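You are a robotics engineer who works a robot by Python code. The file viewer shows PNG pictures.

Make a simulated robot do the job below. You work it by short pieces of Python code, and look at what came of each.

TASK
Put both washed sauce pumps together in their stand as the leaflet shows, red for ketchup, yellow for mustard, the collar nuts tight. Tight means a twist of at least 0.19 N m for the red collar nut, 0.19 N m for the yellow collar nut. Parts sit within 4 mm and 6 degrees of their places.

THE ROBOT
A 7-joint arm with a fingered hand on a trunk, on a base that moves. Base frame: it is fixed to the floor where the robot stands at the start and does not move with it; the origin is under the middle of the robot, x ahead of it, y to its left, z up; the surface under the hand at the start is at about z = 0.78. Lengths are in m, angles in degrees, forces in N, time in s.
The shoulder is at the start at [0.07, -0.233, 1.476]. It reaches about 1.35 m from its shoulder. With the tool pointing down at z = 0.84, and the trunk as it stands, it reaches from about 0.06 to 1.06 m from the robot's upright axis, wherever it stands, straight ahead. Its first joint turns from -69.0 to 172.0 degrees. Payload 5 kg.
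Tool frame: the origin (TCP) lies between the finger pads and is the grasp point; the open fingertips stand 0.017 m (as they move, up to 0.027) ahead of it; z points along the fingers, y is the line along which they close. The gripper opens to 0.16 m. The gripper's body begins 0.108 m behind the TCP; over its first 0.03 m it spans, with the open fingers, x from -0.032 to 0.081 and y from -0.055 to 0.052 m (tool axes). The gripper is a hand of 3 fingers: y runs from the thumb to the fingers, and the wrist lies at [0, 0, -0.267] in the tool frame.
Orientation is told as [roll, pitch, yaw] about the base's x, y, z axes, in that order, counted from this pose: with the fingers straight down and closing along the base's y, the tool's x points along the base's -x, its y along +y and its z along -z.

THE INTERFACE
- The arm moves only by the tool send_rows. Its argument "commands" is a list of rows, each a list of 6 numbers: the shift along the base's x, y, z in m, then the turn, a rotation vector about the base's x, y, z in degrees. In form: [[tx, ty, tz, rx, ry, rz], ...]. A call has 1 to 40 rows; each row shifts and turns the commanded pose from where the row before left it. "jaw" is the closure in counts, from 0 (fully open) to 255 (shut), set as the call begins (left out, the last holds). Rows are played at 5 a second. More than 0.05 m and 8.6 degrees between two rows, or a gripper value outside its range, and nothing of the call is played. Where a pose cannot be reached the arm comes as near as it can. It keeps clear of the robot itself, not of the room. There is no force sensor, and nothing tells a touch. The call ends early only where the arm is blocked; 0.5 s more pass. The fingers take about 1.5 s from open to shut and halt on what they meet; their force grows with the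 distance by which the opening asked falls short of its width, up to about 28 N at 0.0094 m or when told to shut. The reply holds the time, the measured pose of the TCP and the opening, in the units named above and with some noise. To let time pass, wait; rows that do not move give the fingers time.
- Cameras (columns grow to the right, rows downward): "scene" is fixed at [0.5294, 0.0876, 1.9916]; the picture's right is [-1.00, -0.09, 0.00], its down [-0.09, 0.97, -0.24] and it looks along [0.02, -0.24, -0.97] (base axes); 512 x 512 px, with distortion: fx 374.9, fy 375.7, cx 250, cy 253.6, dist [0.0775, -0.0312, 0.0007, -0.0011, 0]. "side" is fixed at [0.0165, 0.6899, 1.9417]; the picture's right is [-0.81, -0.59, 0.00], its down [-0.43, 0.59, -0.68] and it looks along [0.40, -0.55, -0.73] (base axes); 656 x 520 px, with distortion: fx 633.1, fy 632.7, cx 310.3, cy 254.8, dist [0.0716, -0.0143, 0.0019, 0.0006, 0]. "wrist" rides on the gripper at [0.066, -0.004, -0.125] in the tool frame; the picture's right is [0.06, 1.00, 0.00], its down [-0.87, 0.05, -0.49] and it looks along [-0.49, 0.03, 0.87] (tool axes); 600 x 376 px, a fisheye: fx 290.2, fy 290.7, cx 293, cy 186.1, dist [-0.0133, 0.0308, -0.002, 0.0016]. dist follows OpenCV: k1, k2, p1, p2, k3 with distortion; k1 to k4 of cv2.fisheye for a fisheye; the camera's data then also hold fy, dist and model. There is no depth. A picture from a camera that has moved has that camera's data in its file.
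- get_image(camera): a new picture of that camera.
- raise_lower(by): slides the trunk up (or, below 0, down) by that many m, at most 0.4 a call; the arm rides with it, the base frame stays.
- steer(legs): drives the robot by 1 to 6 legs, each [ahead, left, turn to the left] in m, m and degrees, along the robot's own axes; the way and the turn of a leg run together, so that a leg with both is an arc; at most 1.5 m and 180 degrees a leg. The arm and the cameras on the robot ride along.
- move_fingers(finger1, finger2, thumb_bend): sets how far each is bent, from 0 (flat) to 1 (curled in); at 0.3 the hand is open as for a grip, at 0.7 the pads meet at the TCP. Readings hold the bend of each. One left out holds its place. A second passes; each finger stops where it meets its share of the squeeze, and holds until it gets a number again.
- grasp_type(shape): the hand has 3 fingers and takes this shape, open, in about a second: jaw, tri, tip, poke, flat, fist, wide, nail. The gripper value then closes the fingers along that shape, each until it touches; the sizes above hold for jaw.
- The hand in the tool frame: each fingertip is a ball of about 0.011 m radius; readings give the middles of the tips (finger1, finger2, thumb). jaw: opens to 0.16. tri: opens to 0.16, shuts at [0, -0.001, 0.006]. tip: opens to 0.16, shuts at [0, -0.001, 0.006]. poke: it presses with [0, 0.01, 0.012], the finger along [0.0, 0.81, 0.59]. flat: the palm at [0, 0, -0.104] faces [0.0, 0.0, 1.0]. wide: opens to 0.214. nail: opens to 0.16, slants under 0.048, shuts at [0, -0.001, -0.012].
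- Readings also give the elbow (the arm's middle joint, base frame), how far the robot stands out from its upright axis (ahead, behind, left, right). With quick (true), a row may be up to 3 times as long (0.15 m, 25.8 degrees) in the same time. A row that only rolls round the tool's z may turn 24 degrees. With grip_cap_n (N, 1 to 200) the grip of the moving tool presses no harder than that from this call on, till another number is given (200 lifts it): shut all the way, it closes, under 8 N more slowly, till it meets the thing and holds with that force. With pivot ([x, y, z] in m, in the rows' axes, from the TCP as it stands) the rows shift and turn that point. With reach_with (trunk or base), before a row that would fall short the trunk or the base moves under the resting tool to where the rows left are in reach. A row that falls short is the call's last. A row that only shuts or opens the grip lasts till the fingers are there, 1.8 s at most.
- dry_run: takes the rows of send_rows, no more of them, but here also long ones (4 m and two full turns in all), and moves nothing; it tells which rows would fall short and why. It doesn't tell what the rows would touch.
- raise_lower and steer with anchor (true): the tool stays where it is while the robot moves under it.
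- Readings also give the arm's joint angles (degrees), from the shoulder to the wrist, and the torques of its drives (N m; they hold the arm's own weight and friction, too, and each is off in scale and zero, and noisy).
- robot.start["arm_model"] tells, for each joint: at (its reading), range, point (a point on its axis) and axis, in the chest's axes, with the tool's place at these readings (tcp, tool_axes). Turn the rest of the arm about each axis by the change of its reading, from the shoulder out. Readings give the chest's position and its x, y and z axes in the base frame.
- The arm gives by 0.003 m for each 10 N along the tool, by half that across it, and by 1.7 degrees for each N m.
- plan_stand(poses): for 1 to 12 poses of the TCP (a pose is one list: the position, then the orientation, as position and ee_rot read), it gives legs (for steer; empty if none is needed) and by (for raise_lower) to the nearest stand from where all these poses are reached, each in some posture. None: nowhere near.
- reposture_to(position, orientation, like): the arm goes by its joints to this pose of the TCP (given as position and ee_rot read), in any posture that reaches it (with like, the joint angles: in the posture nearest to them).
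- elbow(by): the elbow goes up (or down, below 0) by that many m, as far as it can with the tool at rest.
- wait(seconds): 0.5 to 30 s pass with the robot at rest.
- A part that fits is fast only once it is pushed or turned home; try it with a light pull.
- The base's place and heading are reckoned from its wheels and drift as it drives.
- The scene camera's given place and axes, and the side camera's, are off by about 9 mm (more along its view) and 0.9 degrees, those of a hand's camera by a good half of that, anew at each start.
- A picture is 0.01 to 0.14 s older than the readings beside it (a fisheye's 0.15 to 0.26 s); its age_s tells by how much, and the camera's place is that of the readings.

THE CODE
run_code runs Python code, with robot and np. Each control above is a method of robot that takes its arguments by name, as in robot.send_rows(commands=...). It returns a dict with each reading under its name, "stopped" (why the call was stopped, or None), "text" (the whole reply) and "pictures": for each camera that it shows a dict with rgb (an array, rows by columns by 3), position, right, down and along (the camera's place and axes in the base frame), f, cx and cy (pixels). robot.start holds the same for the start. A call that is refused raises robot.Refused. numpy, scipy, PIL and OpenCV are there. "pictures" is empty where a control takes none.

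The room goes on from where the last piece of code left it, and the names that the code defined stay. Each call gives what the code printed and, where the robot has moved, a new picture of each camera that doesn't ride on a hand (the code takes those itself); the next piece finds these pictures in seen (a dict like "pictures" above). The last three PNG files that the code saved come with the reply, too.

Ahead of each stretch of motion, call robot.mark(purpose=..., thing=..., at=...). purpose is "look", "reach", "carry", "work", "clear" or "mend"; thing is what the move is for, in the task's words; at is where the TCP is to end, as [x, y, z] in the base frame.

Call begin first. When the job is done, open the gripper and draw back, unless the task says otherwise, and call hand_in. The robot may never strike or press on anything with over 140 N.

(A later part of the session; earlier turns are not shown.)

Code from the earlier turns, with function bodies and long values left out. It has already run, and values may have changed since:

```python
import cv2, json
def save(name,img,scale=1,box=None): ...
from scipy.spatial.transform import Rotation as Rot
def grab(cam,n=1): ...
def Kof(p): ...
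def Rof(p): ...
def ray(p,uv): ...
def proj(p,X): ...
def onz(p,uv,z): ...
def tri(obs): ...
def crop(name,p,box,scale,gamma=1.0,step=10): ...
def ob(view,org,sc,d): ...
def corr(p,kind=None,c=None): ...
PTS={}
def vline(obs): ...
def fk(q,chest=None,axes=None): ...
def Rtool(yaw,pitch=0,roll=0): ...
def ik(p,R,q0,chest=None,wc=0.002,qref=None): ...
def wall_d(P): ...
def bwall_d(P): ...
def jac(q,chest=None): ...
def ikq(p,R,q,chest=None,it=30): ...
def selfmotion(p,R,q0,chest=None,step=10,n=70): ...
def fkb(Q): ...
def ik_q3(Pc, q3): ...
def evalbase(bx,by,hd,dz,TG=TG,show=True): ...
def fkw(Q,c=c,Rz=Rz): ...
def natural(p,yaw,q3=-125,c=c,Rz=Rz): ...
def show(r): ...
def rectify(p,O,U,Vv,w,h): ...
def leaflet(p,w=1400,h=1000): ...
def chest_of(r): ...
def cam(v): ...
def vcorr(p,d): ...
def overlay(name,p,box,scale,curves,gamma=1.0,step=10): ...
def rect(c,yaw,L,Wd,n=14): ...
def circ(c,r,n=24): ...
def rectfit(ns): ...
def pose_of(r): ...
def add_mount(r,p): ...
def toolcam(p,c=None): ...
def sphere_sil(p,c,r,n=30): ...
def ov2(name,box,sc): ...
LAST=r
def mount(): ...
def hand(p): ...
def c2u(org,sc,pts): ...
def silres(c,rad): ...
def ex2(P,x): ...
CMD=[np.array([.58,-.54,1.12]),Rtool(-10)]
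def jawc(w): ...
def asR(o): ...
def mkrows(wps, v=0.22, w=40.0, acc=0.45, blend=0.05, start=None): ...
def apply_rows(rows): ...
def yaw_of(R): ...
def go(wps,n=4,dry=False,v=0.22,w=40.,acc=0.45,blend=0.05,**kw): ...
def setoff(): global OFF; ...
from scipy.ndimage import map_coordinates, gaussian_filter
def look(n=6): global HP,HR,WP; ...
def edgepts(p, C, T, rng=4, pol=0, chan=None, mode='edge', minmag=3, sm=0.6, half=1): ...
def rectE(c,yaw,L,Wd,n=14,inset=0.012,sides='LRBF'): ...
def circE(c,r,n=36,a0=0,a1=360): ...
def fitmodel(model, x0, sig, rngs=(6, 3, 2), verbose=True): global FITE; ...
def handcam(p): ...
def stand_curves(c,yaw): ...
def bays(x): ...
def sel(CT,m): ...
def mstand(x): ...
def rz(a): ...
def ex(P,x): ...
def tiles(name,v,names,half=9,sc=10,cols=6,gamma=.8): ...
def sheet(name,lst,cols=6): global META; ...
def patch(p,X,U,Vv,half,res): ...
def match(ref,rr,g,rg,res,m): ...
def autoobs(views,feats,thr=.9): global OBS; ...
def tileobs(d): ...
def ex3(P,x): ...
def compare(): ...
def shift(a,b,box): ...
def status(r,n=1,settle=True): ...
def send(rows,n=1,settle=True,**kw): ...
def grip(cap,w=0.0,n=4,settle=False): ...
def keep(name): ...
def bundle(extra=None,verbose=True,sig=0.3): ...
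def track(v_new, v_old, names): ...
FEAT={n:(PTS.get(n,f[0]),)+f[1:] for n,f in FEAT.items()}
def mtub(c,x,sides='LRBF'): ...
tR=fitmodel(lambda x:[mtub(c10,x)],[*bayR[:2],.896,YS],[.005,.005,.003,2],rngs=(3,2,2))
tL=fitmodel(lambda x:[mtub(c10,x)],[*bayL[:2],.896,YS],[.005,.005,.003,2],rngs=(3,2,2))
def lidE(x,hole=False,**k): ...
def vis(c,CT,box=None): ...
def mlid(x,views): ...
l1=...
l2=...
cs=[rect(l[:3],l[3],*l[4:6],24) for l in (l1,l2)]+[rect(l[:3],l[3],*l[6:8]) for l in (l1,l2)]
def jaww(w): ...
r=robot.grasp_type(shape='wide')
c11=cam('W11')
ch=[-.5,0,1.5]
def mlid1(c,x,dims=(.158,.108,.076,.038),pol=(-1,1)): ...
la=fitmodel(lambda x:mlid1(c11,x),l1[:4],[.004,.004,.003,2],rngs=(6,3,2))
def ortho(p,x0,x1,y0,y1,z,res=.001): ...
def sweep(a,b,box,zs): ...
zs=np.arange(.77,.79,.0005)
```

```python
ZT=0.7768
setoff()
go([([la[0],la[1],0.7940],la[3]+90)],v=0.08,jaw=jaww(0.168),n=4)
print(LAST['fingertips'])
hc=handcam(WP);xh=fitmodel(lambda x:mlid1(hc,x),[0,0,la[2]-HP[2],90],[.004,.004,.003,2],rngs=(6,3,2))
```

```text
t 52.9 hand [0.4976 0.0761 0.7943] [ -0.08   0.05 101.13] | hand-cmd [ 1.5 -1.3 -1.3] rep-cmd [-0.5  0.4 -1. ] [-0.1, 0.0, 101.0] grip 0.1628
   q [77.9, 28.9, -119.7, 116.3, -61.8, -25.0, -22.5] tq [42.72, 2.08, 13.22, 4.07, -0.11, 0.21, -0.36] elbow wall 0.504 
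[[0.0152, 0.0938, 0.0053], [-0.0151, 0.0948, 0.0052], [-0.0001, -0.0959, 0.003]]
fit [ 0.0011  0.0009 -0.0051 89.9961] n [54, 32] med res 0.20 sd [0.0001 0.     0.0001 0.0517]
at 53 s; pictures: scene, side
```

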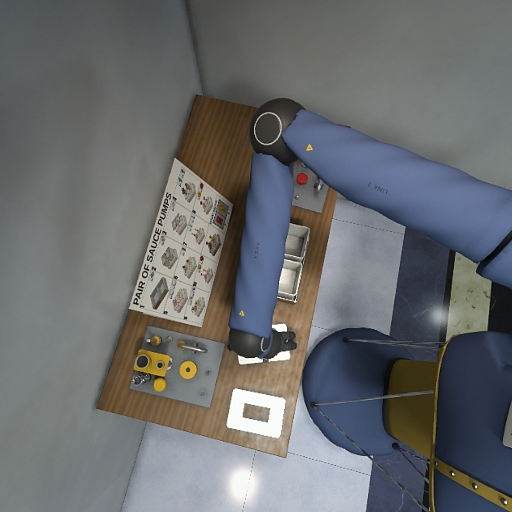

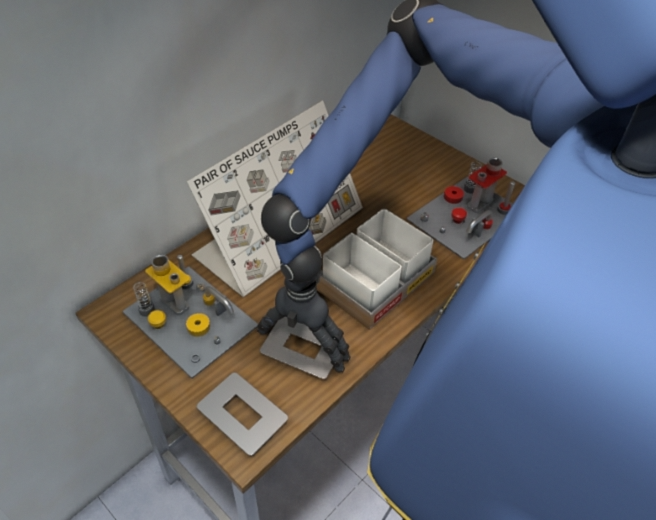

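```python
send([[0,0,-0.0006,0,0,0]],settle=False,jaw=255,grip_cap_n=16,n=1)
send([[0]*6],n=4,settle=False)
print(LAST['fingertips'],LAST['bend'])
hc=handcam(WP);xh=fitmodel(lambda x:mlid1(hc,x),xh,[.004,.004,.003,2],rngs=(6,3,2))
overlay('a.png',hc,(0,0,600,376),2,[rect(xh[:3],xh[3],.158,.108),rect(xh[:3],xh[3],.076,.038)],step=20,gamma=.8);
```

```text
t 53.8 hand [0.4967 0.0765 0.7961] [ -0.24   0.08 101.08] | hand-cmd [ 0.6 -0.9  1. ] rep-cmd [ 0.6 -0.2  0.9] [-0.1, 0.0, 101.0] grip 0.1559
   q [78.0, 28.9, -119.7, 116.4, -61.8, -25.1, -22.5] tq [40.62, 2.13, 12.93, 3.95, 0.02, 0.23, -0.28] elbow wall 0.503 
t 54.2 hand [0.4966 0.0765 0.7961] [ -0.24   0.07 101.08] | hand-cmd [ 0.5 -0.9  1. ] rep-cmd [ 0.5 -0.2  0.9] [-0.1, 0.0, 101.0] grip 0.1558
   q [77.9, 28.9, -119.7, 116.4, -61.8, -25.1, -22.5] tq [40.25, 2.2, 11.84, 4.04, 0.2, 0.08, -0.31] elbow wall 0.503 
[[0.0149, 0.088, 0.0072], [-0.0152, 0.0881, 0.007], [-0.0001, -0.0875, 0.0062]] [0.31, 0.31, 0.31]
fit [ 0.001  -0.0001 -0.0063 89.9201] n [51, 32] med res 0.21 sd [0.0001 0.0001 0.0001 0.0611]
at 54 s; pictures: scene, side, a.png
```

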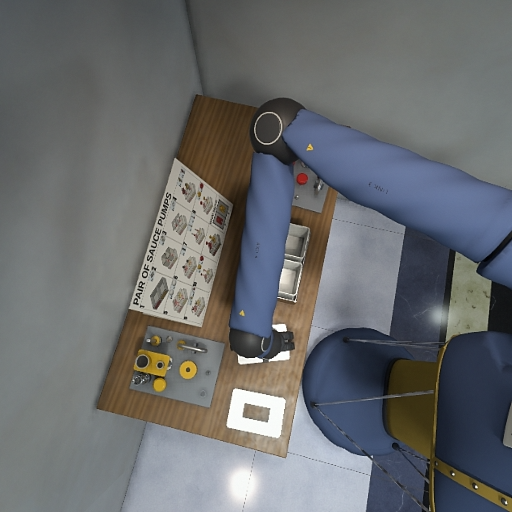

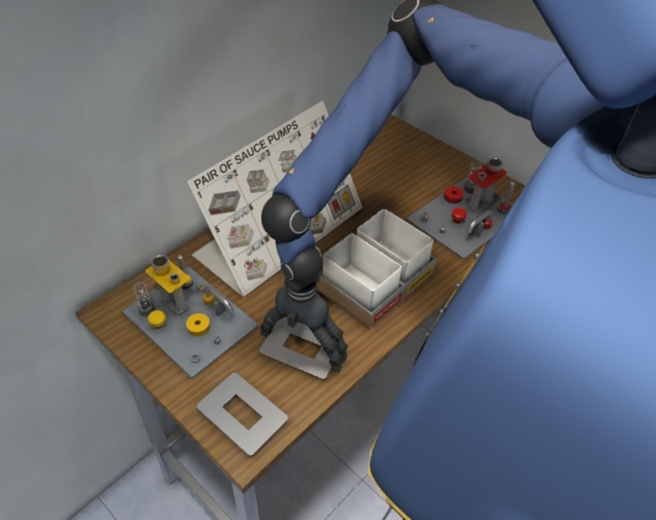

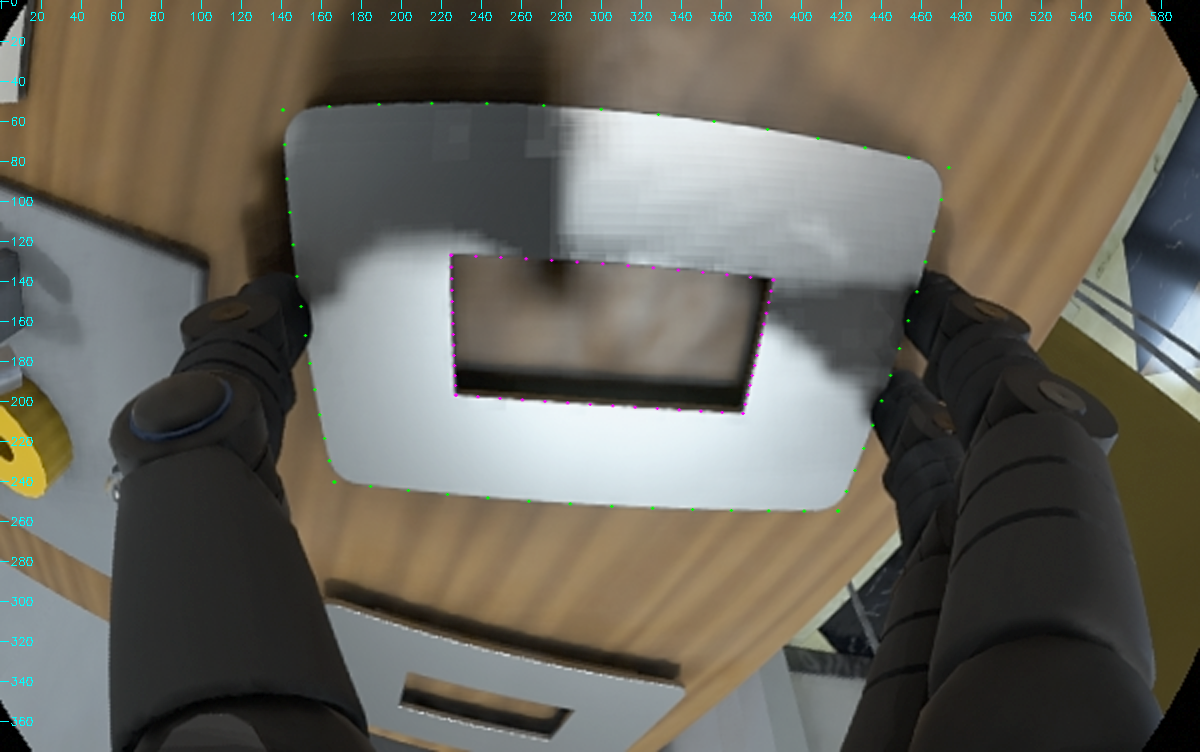

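```python
OFF=np.array([-0.5,-0.8,-1.5])*1e-3
robot.mark(purpose='carry',thing='near lid',at=[float(tR[0]),float(tR[1]),0.905])
go([([HP[0],HP[1],0.82],yaw_of(CMD[1]))],v=0.08,settle=False)
print(LAST['fingertips'])
def lid6(c,x,pol=(0,0)):
    R=Rot.from_euler('xyz',[x[4],x[5],x[3]],degrees=True).as_matrix();out=[]
    for CT,pl in ((rectE([0,0,0],0,.158,.108,inset=.014),pol[0]),(rectE([0,0,0],0,.076,.038,n=8,inset=.006),pol[1])):
        out.append((c,CT[0]@R.T+x[:3],CT[1]@R.T,dict(pol=pl,minmag=3,chan=ch)))
    return out
hc=handcam(WP);x6=fitmodel(lambda x:lid6(hc,x,(-1,1)),[*xh,0,0],[.004,.004,.003,2,3,3],rngs=(6,3,2))
overlay('a.png',hc,(0,0,600,376),2,[m[1] for m in lid6(hc,x6)],step=20,gamma=.8);
```

```text
t 55.2 hand [0.4975 0.0757 0.8209] [ -0.13   0.04 101.09] | hand-cmd [ 0.3 -1.7 -0.6] rep-cmd [-0.3 -0.5  0.6] [-0.1, 0.0, 101.0] grip 0.1558
   q [79.9, 29.2, -119.3, 118.4, -63.1, -23.8, -20.7] tq [43.64, 0.63, 13.78, 2.93, -0.16, 0.14, -0.2] elbow wall 0.501 
[[0.0144, 0.0866, 0.0069], [-0.0148, 0.0871, 0.0065], [-0.0001, -0.0875, 0.0062]]
fit [ 0.0011 -0.0004 -0.0072 89.9664  0.4275 -0.3596] n [51, 32] med res 0.14 sd [0.0001 0.0001 0.0001 0.0583 0.1092 0.1014]
at 55 s; pictures: scene, side, a.png
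```

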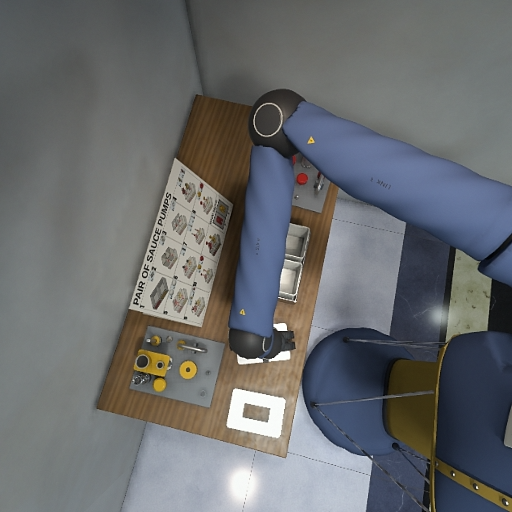

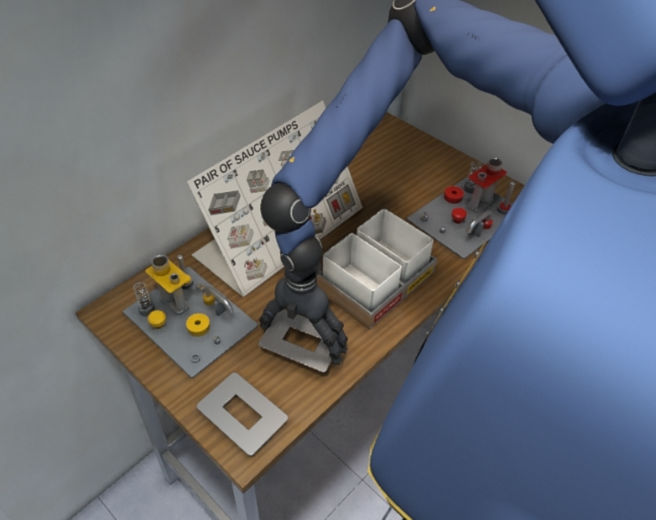

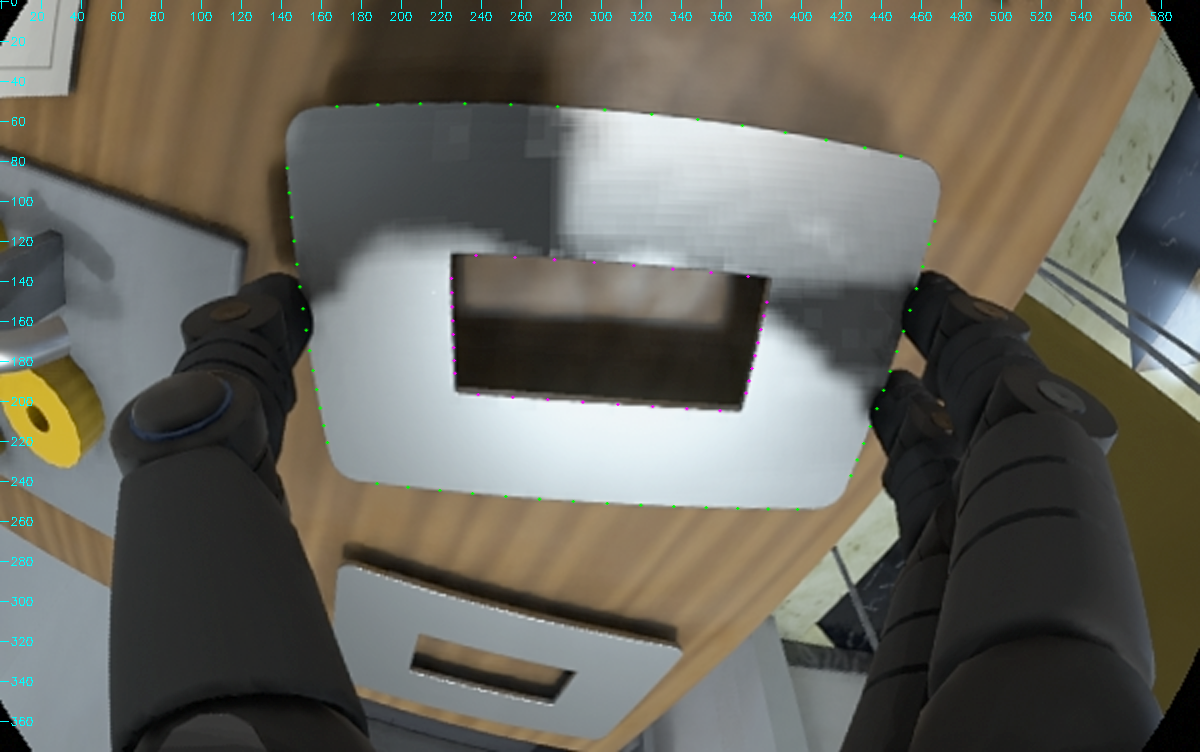

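```python
y=tR[3]+90-(x6[3]-90);t=tR[:3]-rz(y)@x6[:3];print(t,y)
OFF=np.array([-1.2,-1.7,-0.5])*1e-3
go([([0.495,0.06,0.945],98),([t[0],t[1],0.945],y),([t[0],t[1],0.9225],y,0.08)],blend=0.06,v=0.2,n=6)
keep('W12');c12=cam('W12')
xw=fitmodel(lambda x:lid6(c12,x),[*(HP+rz(yaw_of(HR))@x6[:3]),yaw_of(HR)-90,0,0],[.004,.004,.003,2,3,3],rngs=(3,2,2))
tL2=fitmodel(lambda x:[mtub(c12,x,'LBF')],tL,[.003,.003,.0005,2],rngs=(3,2,2))
overlay('a.png',c12,(0,0,600,376),2,[np.concatenate([m[1] for m in lid6(c12,xw)]),rect(tL[:3],tL[3],.1456,.0956),np.array([PTS['sx_BR'],PTS['sx_FR']])],step=20,gamma=.8);print(tL,tR)
```

```text
[ 0.4643 -0.2384  0.9034] 82.16073692945378
t 59.0 hand [ 0.4654 -0.238   0.9209] [ 0.02  0.09 82.39] | hand-cmd [-0.1 -1.3 -2.1] rep-cmd [ 1.4 -1.3 -1. ] [0.1, 0.0, 82.4] grip 0.1558
   q [92.8, 67.5, -121.4, 125.1, -65.4, -15.5, -33.7] tq [29.95, -1.13, 14.66, 2.09, -0.12, 0.08, -0.42] elbow wall 0.227 
fit [ 0.466  -0.237   0.9134 -7.5788 -0.7362  0.4111] n [50, 32] med res 0.23 sd [0.0001 0.0001 0.0001 0.0795 0.1725 0.1332]
fit [ 0.4809 -0.1255  0.8964 -7.728 ] n [42] med res 0.01 sd [0.0001 0.0002 0.0001 0.1212]
[ 0.4802 -0.1263  0.8961 -7.6935] [ 0.4648 -0.2374  0.8963 -7.8729]
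at 59 s; pictures: scene, side, a.png
```

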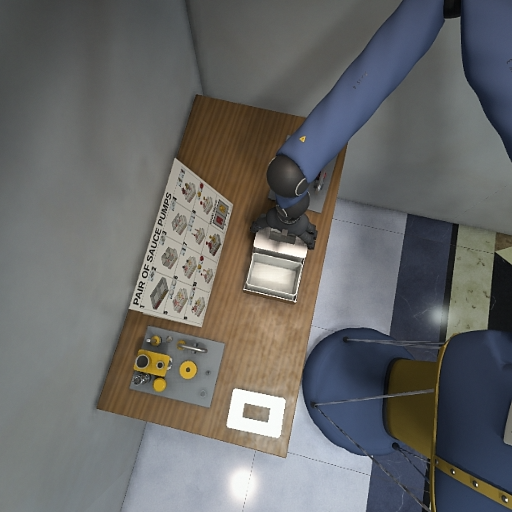

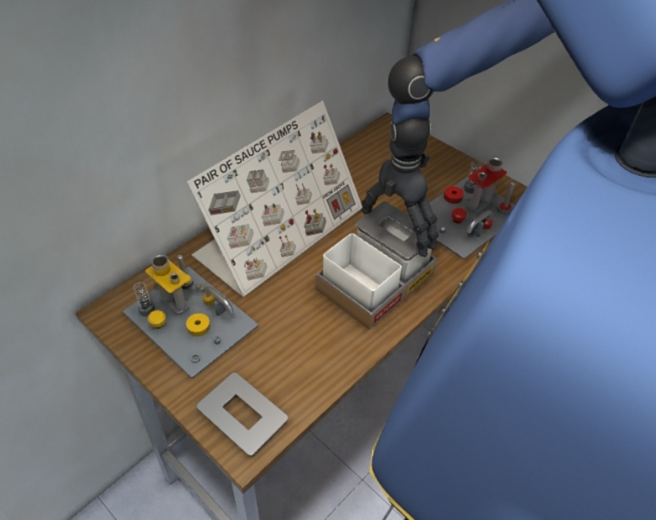

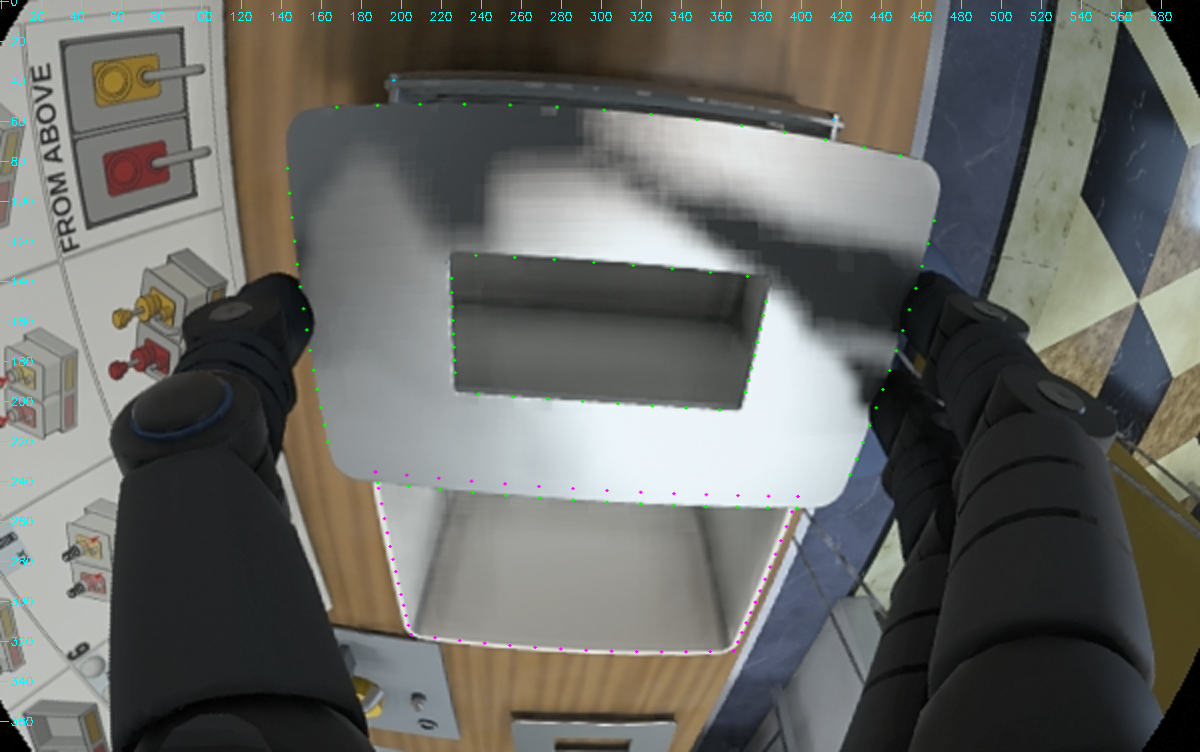

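```python
d=tR[:3]+(tL2-tL)[:3]-xw[:3];d[2]=0;setoff();y=yaw_of(CMD[1])+tR[3]-xw[3];p=HP+d;print(d)
go([([p[0],p[1],0.9055],y)],v=0.03,n=6)
c=cam(WP);xw=fitmodel(lambda x:lid6(c,x),[*(HP+rz(yaw_of(HR))@x6[:3]),yaw_of(HR)-90,0,0],[.004,.004,.003,2,3,3],rngs=(4,2,2))
tL2=fitmodel(lambda x:[mtub(c,x,'LBF')],tL,[.003,.003,.0005,2],rngs=(3,2,2))
overlay('a.png',c,(0,0,600,376),2,[np.concatenate([m[1] for m in lid6(c,xw)]),rect(tL[:3],tL[3],.1456,.0956),np.array([PTS['sx_BR'],PTS['sx_FR']])],step=20,gamma=.8);
```

```text
[-0.0004  0.0004  0.    ]
t 60.6 hand [ 0.4654 -0.2379  0.9061] [-0.14  0.18 81.9 ] | hand-cmd [ 0.3 -1.6 -1.5] rep-cmd [ 0.3 -1.3  0.2] [0.0, 0.0, 81.8] grip 0.1555
   q [91.2, 67.1, -121.6, 124.2, -64.0, -16.5, -34.0] tq [28.59, -0.29, 13.77, 1.36, -0.15, 0.22, -0.34] elbow wall 0.227 
fit [ 0.466  -0.2369  0.8988 -8.0962 -0.6077  0.1631] n [50, 32] med res 0.12 sd [0.0001 0.     0.0001 0.0502 0.1282 0.0969]
fit [ 0.4823 -0.1259  0.8958 -7.6556] n [42] med res 0.01 sd [0.0001 0.0002 0.0001 0.1205]
at 61 s; pictures: scene, side, a.png
```

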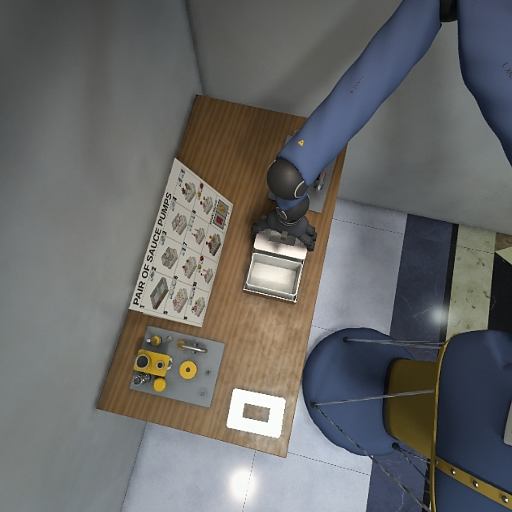

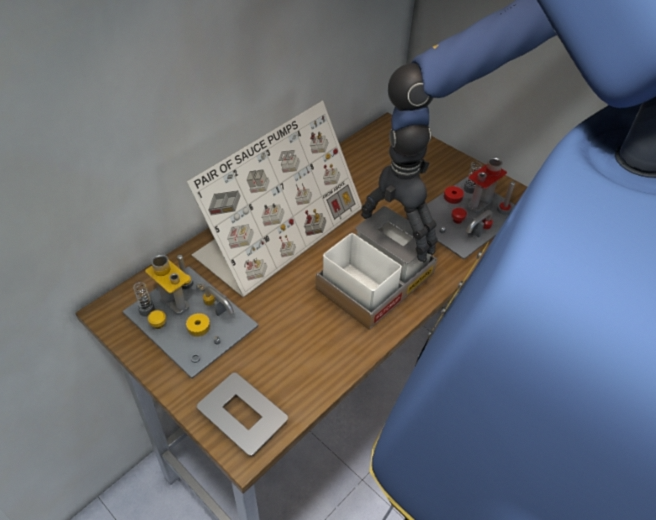

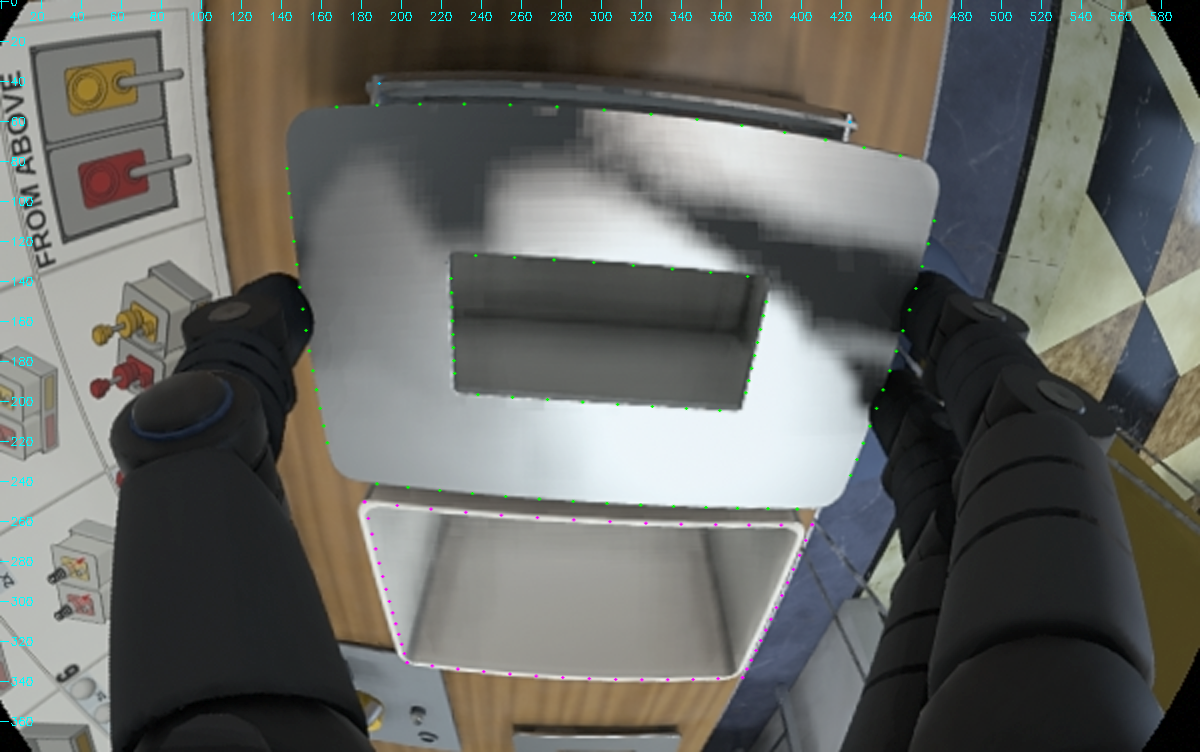

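```python
setoff()
robot.mark(purpose='clear',thing='near lid',at=[float(HP[0]),float(HP[1]),0.945])
send([[0]*6],jaw=jaww(0.178),settle=False,n=3)
c=cam(WP);lidR=fitmodel(lambda x:lid6(c,x),xw,[.004,.004,.003,2,3,3],rngs=(4,2,2));print(LAST['fingertips'])
OFF=np.array([0.3,-0.6,-1.5])*1e-3
robot.mark(purpose='reach',thing='far lid',at=[float(l2[0]),float(l2[1]),0.795])
go([([HP[0],HP[1],0.95],yaw_of(CMD[1])),([0.49,0.10,0.945],84),([l2[0],l2[1],0.88],l2[3]+90),([l2[0],l2[1],0.84],l2[3]+90)],n=6,blend=0.07,v=0.24)
keep('W13');c13=cam('W13')
lb=fitmodel(lambda x:mlid1(c13,x),l2[:4],[.004,.004,.003,2],rngs=(6,3,2))
overlay('a.png',c13,(0,0,600,376),2,[rect(lb[:3],lb[3],.158,.108),rect(lb[:3],lb[3],.076,.038)],step=20,gamma=.8);
```

```text
t 62.1 hand [ 0.4654 -0.238   0.9064] [-0.02  0.19 81.87] | hand-cmd [ 0.3 -1.7 -1.2] rep-cmd [ 0.2 -1.3  0.5] [0.2, 0.0, 81.8] grip 0.1788
   q [91.2, 67.1, -121.5, 124.2, -64.1, -16.3, -34.0] tq [28.01, -0.18, 13.15, 2.21, -0.03, 0.14, -0.37] elbow wall 0.230 
fit [ 0.4661 -0.237   0.8981 -8.1428 -0.3476 -0.192 ] n [55, 32] med res 0.18 sd [0.0001 0.     0.0001 0.065  0.1301 0.1044]
[[0.0147, 0.0996, 0.0021], [-0.0151, 0.0991, 0.0015], [-0.0001, -0.1009, -0.0014]]
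t 66.3 hand [0.4974 0.2695 0.8412] [-0.07 -0.07 84.88] | hand-cmd [ 0.4 -2.6 -0.3] rep-cmd [0.9 0.1 0.4] [0.1, -0.1, 84.8] grip 0.1789
   q [79.5, 8.4, -114.7, 111.2, -69.0, -19.3, 11.3] tq [44.17, -2.07, 14.61, 2.93, -0.1, 0.14, -0.24] elbow wall 0.702 
fit [ 0.4979  0.2709  0.7894 -5.0911] n [56, 32] med res 0.19 sd [0.     0.0001 0.0001 0.0731]
at 66 s; pictures: scene, side, a.png
```

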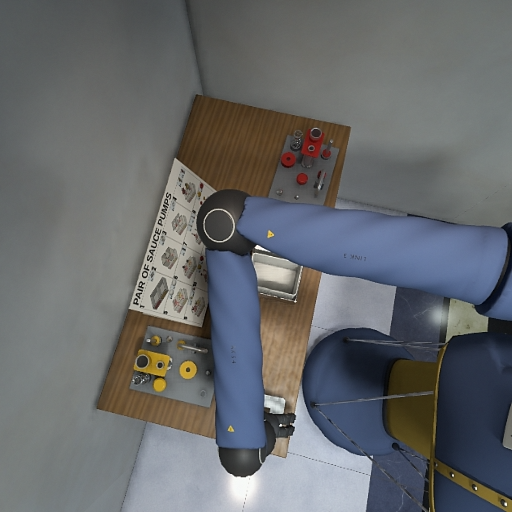

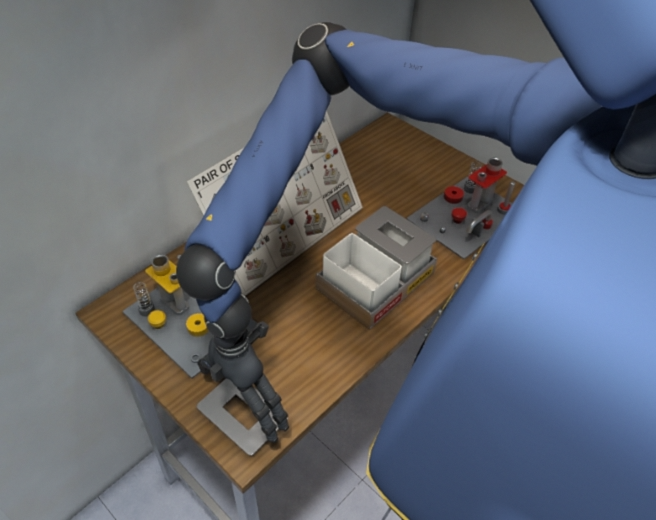

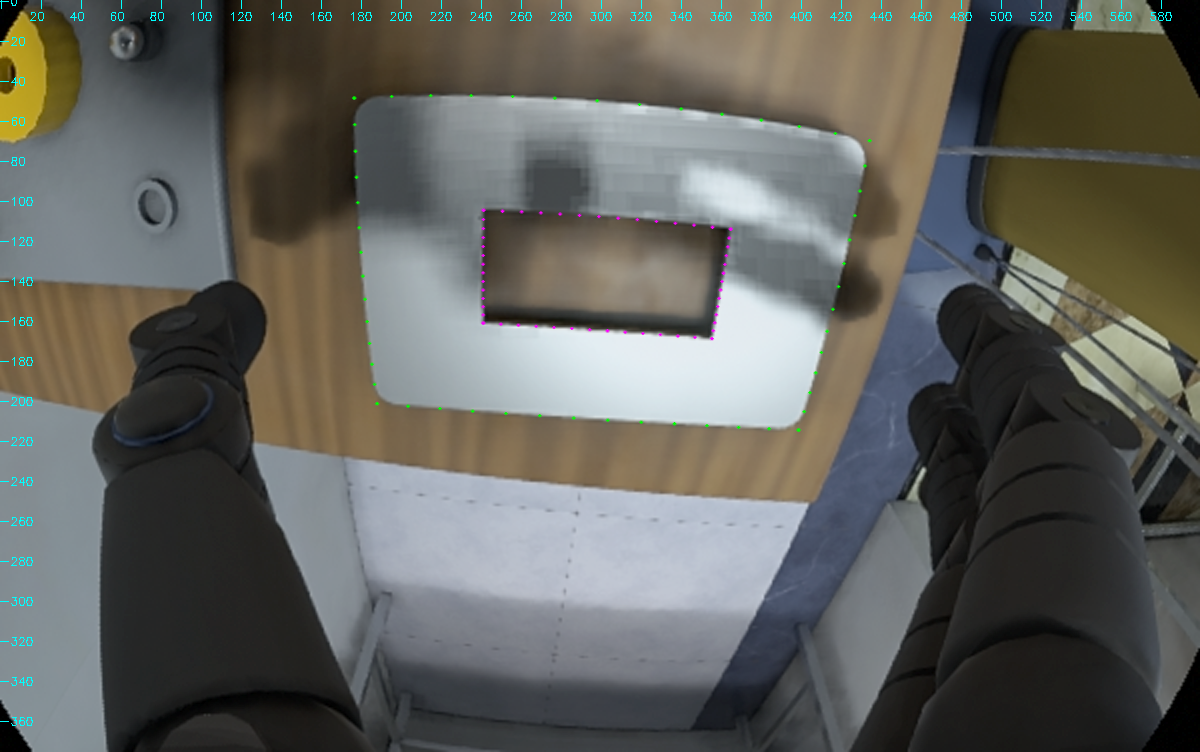

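```python
setoff()
go([([lb[0],lb[1],lb[2]+0.0058],lb[3]+90)],v=0.08,jaw=jaww(0.168),n=3,settle=False)
print(LAST['fingertips'])
hc=handcam(WP);xh=fitmodel(lambda x:mlid1(hc,x),[0,0,-.006,90],[.004,.004,.003,2],rngs=(6,3,2))
if abs(xh[1])<.003 and xh[2]>-.008:
    send([[0]*6]*2,settle=False,jaw=255,grip_cap_n=16,n=3);print(LAST['fingertips'])
    hc=handcam(WP);x6=fitmodel(lambda x:lid6(hc,x),[*xh,0,0],[.004,.004,.003,2,3,3],rngs=(4,3,2))
overlay('a.png',hc,(0,0,600,376),2,[m[1] for m in lid6(hc,x6)],step=20,gamma=.8);
```

```text
t 67.3 hand [0.4974 0.2723 0.7939] [-0.05  0.11 84.87] | hand-cmd [-0.1 -1.1 -1.6] rep-cmd [ 0.5 -0.3  1.9] [0.2, 0.0, 84.8] grip 0.168
   q [76.4, 7.8, -117.0, 107.2, -66.1, -21.3, 8.0] tq [44.55, -2.23, 14.47, 3.09, 0.07, 0.09, -0.3] elbow wall 0.702 
[[0.015, 0.0939, 0.0045], [-0.0154, 0.0956, 0.0038], [0.0004, -0.0957, 0.0028]]
fit [ 0.0002 -0.0009 -0.0117 90.0166] n [55, 32] med res 0.19 sd [0.     0.     0.0001 0.0534]
at 67 s; pictures: scene, side, a.png
```

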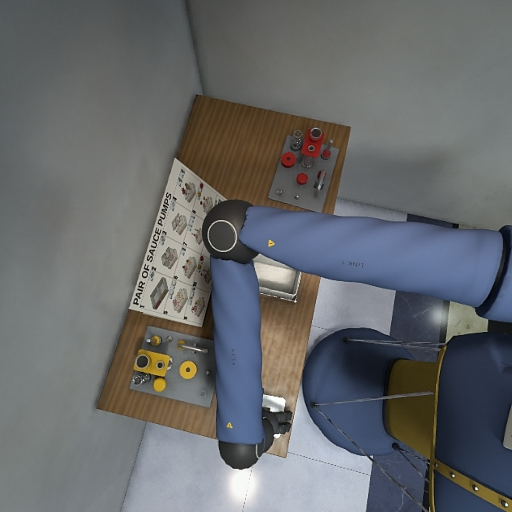

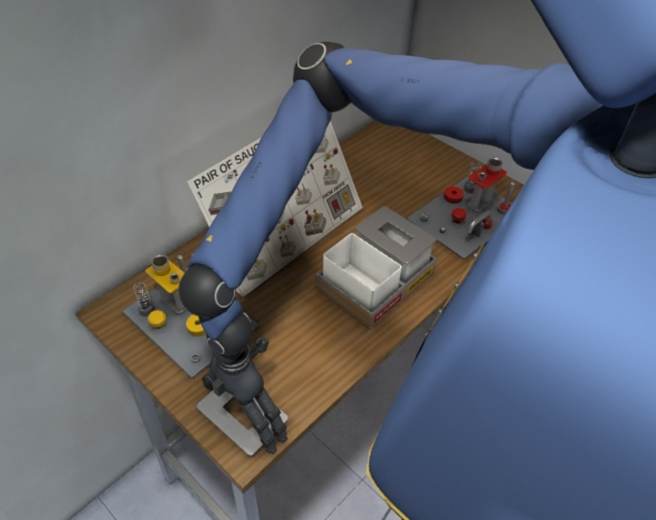

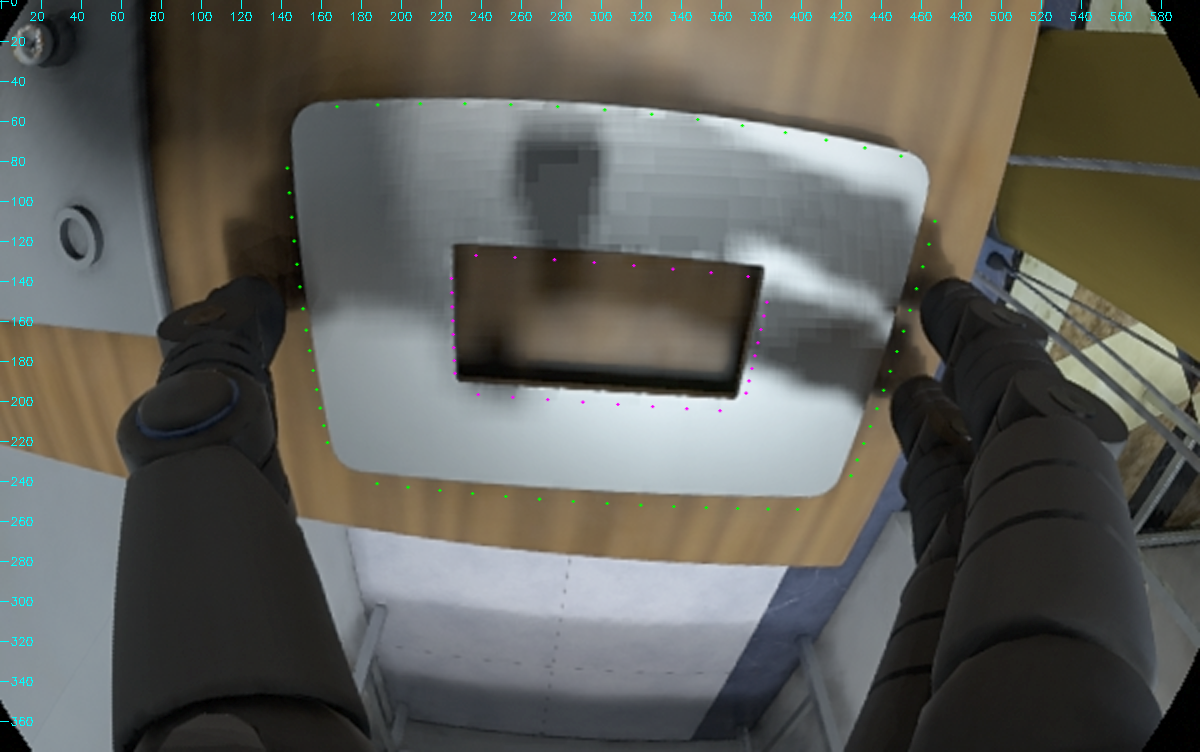

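```python
send([[0]*6]*2,settle=False,jaw=255,grip_cap_n=16,n=3);print(LAST['fingertips'])
hc=handcam(WP);x6=fitmodel(lambda x:lid6(hc,x),[0,0,-.006,90,0,0],[.004,.004,.003,2,3,3],rngs=(6,3,2))
overlay('a.png',hc,(0,0,600,376),2,[m[1] for m in lid6(hc,x6)],step=20,gamma=.8);
```

```text
t 68.6 hand [0.4988 0.273  0.7947] [-0.02  0.08 84.92] | hand-cmd [ 1.3 -0.4 -0.8] rep-cmd [ 1.  -0.4  1.7] [0.1, -0.1, 84.8] grip 0.1562
   q [76.5, 7.8, -117.0, 107.3, -66.1, -21.4, 8.0] tq [41.04, -1.53, 13.3, 2.53, 0.08, 0.4, -0.42] elbow wall 0.709 
[[0.0151, 0.0866, 0.0064], [-0.0157, 0.086, 0.0074], [0.0001, -0.0901, 0.0059]]
fit [-0.0002 -0.0017 -0.0063 89.9841  0.3179  0.0025] n [52, 32] med res 0.12 sd [0.0001 0.0001 0.0001 0.0592 0.0967 0.0914]
at 69 s; pictures: scene, side, a.png
```

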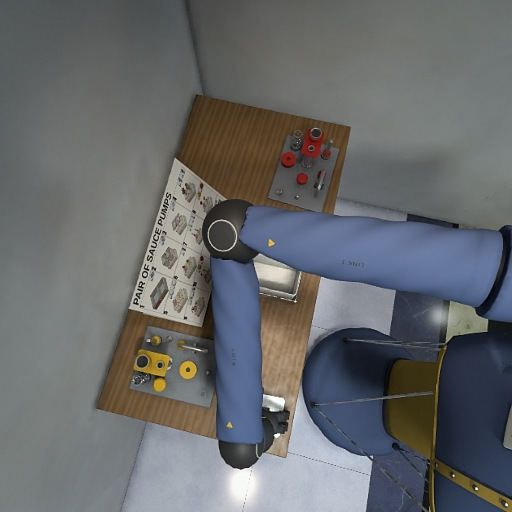

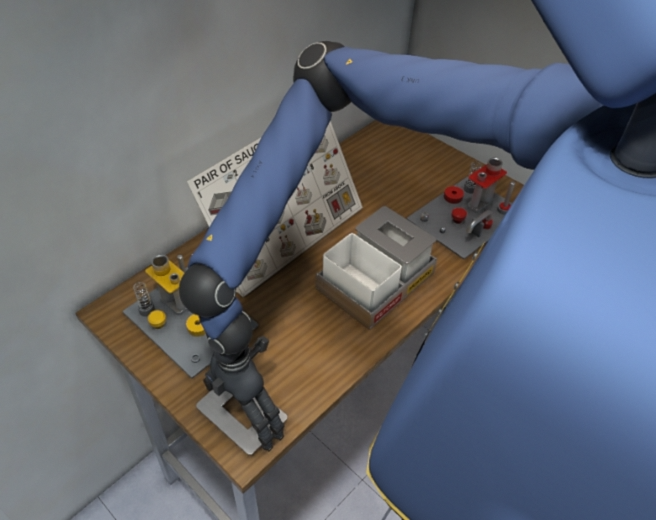

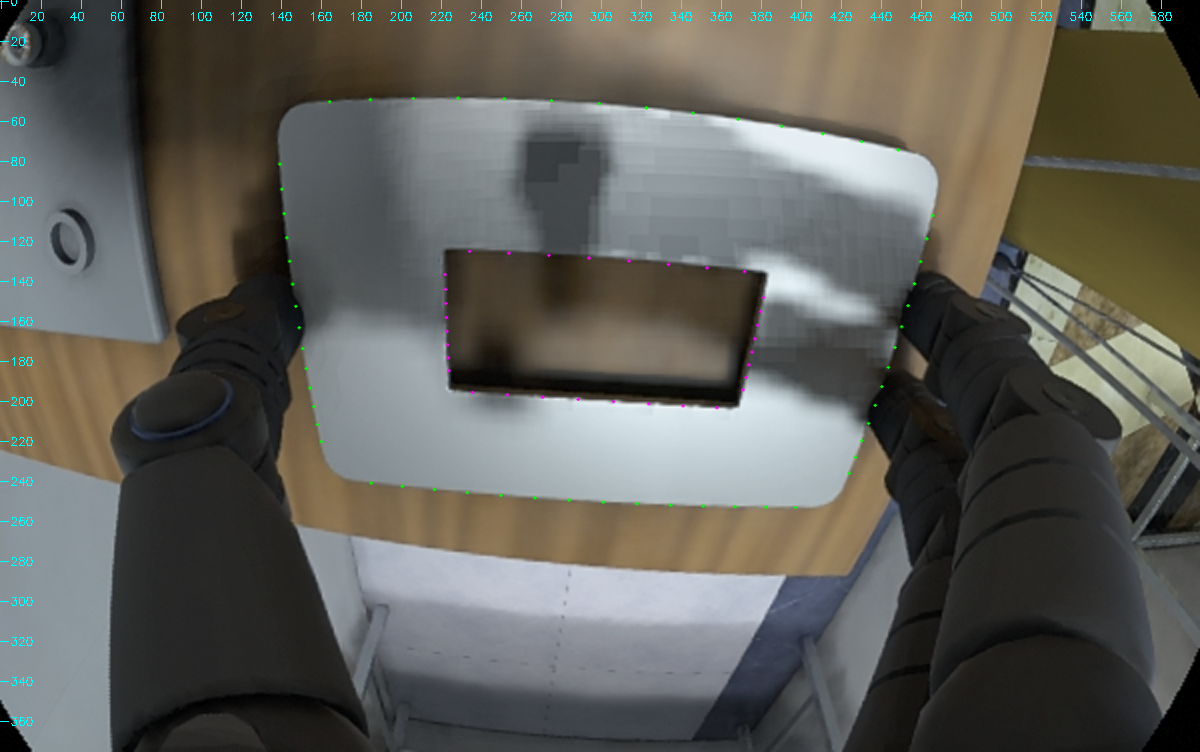

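```python
y=tL[3]+90-(x6[3]-90);t=np.array([0.481,-0.1258,0])-rz(y)@x6[:3];print(t,y)
OFF=np.array([-0.1,-1.3,-1.5])*1e-3
robot.mark(purpose='carry',thing='far lid',at=[float(t[0]),float(t[1]),0.905])
go([([HP[0],HP[1],0.84],85,0.1),([0.49,0.06,0.94],83),([t[0],t[1],0.945],y),([t[0],t[1],0.9225],y,0.08)],blend=0.05,v=0.2,n=6)
keep('W14')
FEAT={n:(PTS.get(n,f[0]),)+f[1:] for n,f in FEAT.items()}
autoobs(['D0','S0','W0','W1','W2','W4','W5','W6','W7','W8','W8b','W9','W10','W11','W12','W14'],FEAT)
for a,b in [('W12','W10'),('W14','W10'),('W9','W10')]: print(track(a,b,['sx_BR','sx_FR','yt_FR','yt_FL','lf_BL']))
PRI=[.0008]*3+[.0012]*3
bundle(ex3);compare()
crop('a.png',WP,(0,0,600,376),2,step=20,gamma=.8);
```

```text
[ 0.4794 -0.1254  0.0063] 82.32237030287367
t 73.2 hand [ 0.4796 -0.1268  0.9219] [-0.1   0.2  82.49] | hand-cmd [ 0.1 -2.7 -2.1] rep-cmd [-1.4  0.4  1.2] [0.0, 0.1, 82.4] grip 0.0508
   q [90.6, 54.7, -120.0, 128.1, -66.1, -17.7, -18.2] tq [33.7, -0.25, 13.26, 2.11, -0.01, 0.3, -0.29] elbow wall 0.303 
{'D0': 99, 'S0': 8, 'W0': 29, 'W1': 72, 'W2': 25, 'W4': 32, 'W5': 18, 'W6': 44, 'W7': 7, 'W8': 29, 'W8b': 25, 'W9': 10, 'W10': 22, 'W11': 0, 'W12': 18, 'W14': 23}
1
2
1
rms 0.4288427869860742
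scene [1.8 0.  8.1] [-0.38 -0.27 -0.17]
side [-1.2  5.9  4.1] [-0.58 -0.18 -0.3 ]
wrist [-5.1  1.7  6.7] [-0.06 -0.1  -0.61]
 wrist sd [0.5 0.4 0.8] [0.05 0.09 0.13] camera in tool [ 0.0609 -0.0088 -0.12  ]
W0 [ 0.4031 -0.5612  1.1214] true-cam [ 1.1  5.6 -0. ] true-rep [-1.2  3.5 -1.3] true-cmd [-1.2  3.5 -1.3] rot-cam [ 0.03 -0.02 -0.03] rot-rep [-0.1   0.18 -0.21]
W1 [ 0.3394 -0.3756  1.1217] true-cam [1.3 2.3 0.3] true-rep [-0.4  0.1 -2.6] true-cmd [-0.4  0.1 -2.6] rot-cam [ 0.01  0.   -0.04] rot-rep [-0.27  0.03  0.01]
W2 [ 0.5806 -0.5416  1.1167] true-cam [ 2.4 -2.  -0.7] true-rep [ 0.3 -1.5 -3.2] true-cmd [ 0.6 -1.6 -3.3] rot-cam [-0.15  0.   -0.07] rot-rep [-0.13 -0.11 -0.05]
W4 [ 0.4778 -0.1222  0.9371] true-cam [ 0.5  0.7 -0.2] true-rep [-0.8  0.3 -1.1] true-cmd [-0.9 -0.  -0.8] rot-cam [-0.01  0.08  0.04] rot-rep [-0.23  0.15 -0.1 ]
W5 [ 0.4814 -0.1214  0.8787] true-cam [ 1.6 -0.  -0.7] true-rep [ 0.4 -0.  -2.1] true-cmd [-0.7 -0.5 -0.3] rot-cam [-0.02  0.15 -0.06] rot-rep [-0.19  0.26 -0.  ]
W6 [ 0.482  -0.1222  0.9416] true-cam [-0.1  0.3 -1.7] true-rep [ 0.1 -0.2 -2.9] true-cmd [-0.6 -1.1 -3. ] rot-cam [ 0.01 -0.17  0.04] rot-rep [-0.02 -0.02  0.16]
W8 [ 0.4615 -0.2398  0.9498] true-cam [-0.5 -0.5  5.5] true-rep [-0.6 -3.4  4. ] true-cmd [-1.8 -3.1  5.4] rot-cam [-0.19  0.06  0.02] rot-rep [0.05 0.34 0.11]
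W7 [ 0.7164 -0.4944  0.9341] true-cam [-0.1  0.3 -0.7] true-rep [-0.5 -1.1 -1.4] true-cmd [-0.8 -1.9 -2.1] rot-cam [-0.03  0.07  0.04] rot-rep [ 0.03  0.28 -0.12]
W8b [ 0.4614 -0.2385  0.9445] true-cam [-0.9  0.8 -0.3] true-rep [-1.1 -2.2 -1.8] true-cmd [-1.8 -1.7  0.1] rot-cam [0.01 0.02 0.01] rot-rep [-0.01  0.17  0.1 ]
W10 [ 0.4675 -0.2364  0.9417] true-cam [ 0.7 -0.5  0.4] true-rep [ 0.4 -1.6 -1.5] true-cmd [-0.7 -1.9 -1.7] rot-cam [ 0.06 -0.02  0.  ] rot-rep [-0.1   0.12  0.1 ]
W14 [ 0.4784 -0.1262  0.9227] true-cam [-1.2  0.6  0.8] true-rep [ 0.3 -2.5 -2.5] true-cmd [-1.  -2.2 -1.3] rot-cam [ 0.03  0.02 -0.  ] rot-rep [-0.07  0.08  0.09]
W12 [ 0.4655 -0.239   0.9208] true-cam [ 0.1 -1.  -0.1] true-rep [-1.4 -1.  -1.2] true-cmd [ 0.  -2.3 -2.2] rot-cam [-0.05  0.   -0.01] rot-rep [-0.08  0.14 -0.02]
W9 [ 0.4656 -0.2378  0.8839] true-cam [ 0.7 -0.2 -0.8] true-rep [ 0.1 -1.9 -1. ] true-cmd [-0.6 -1.3  0.8] rot-cam [-0.02 -0.02 -0.01] rot-rep [-0.1   0.02  0.05]
at 75 s; pictures: scene, side, a.png
```

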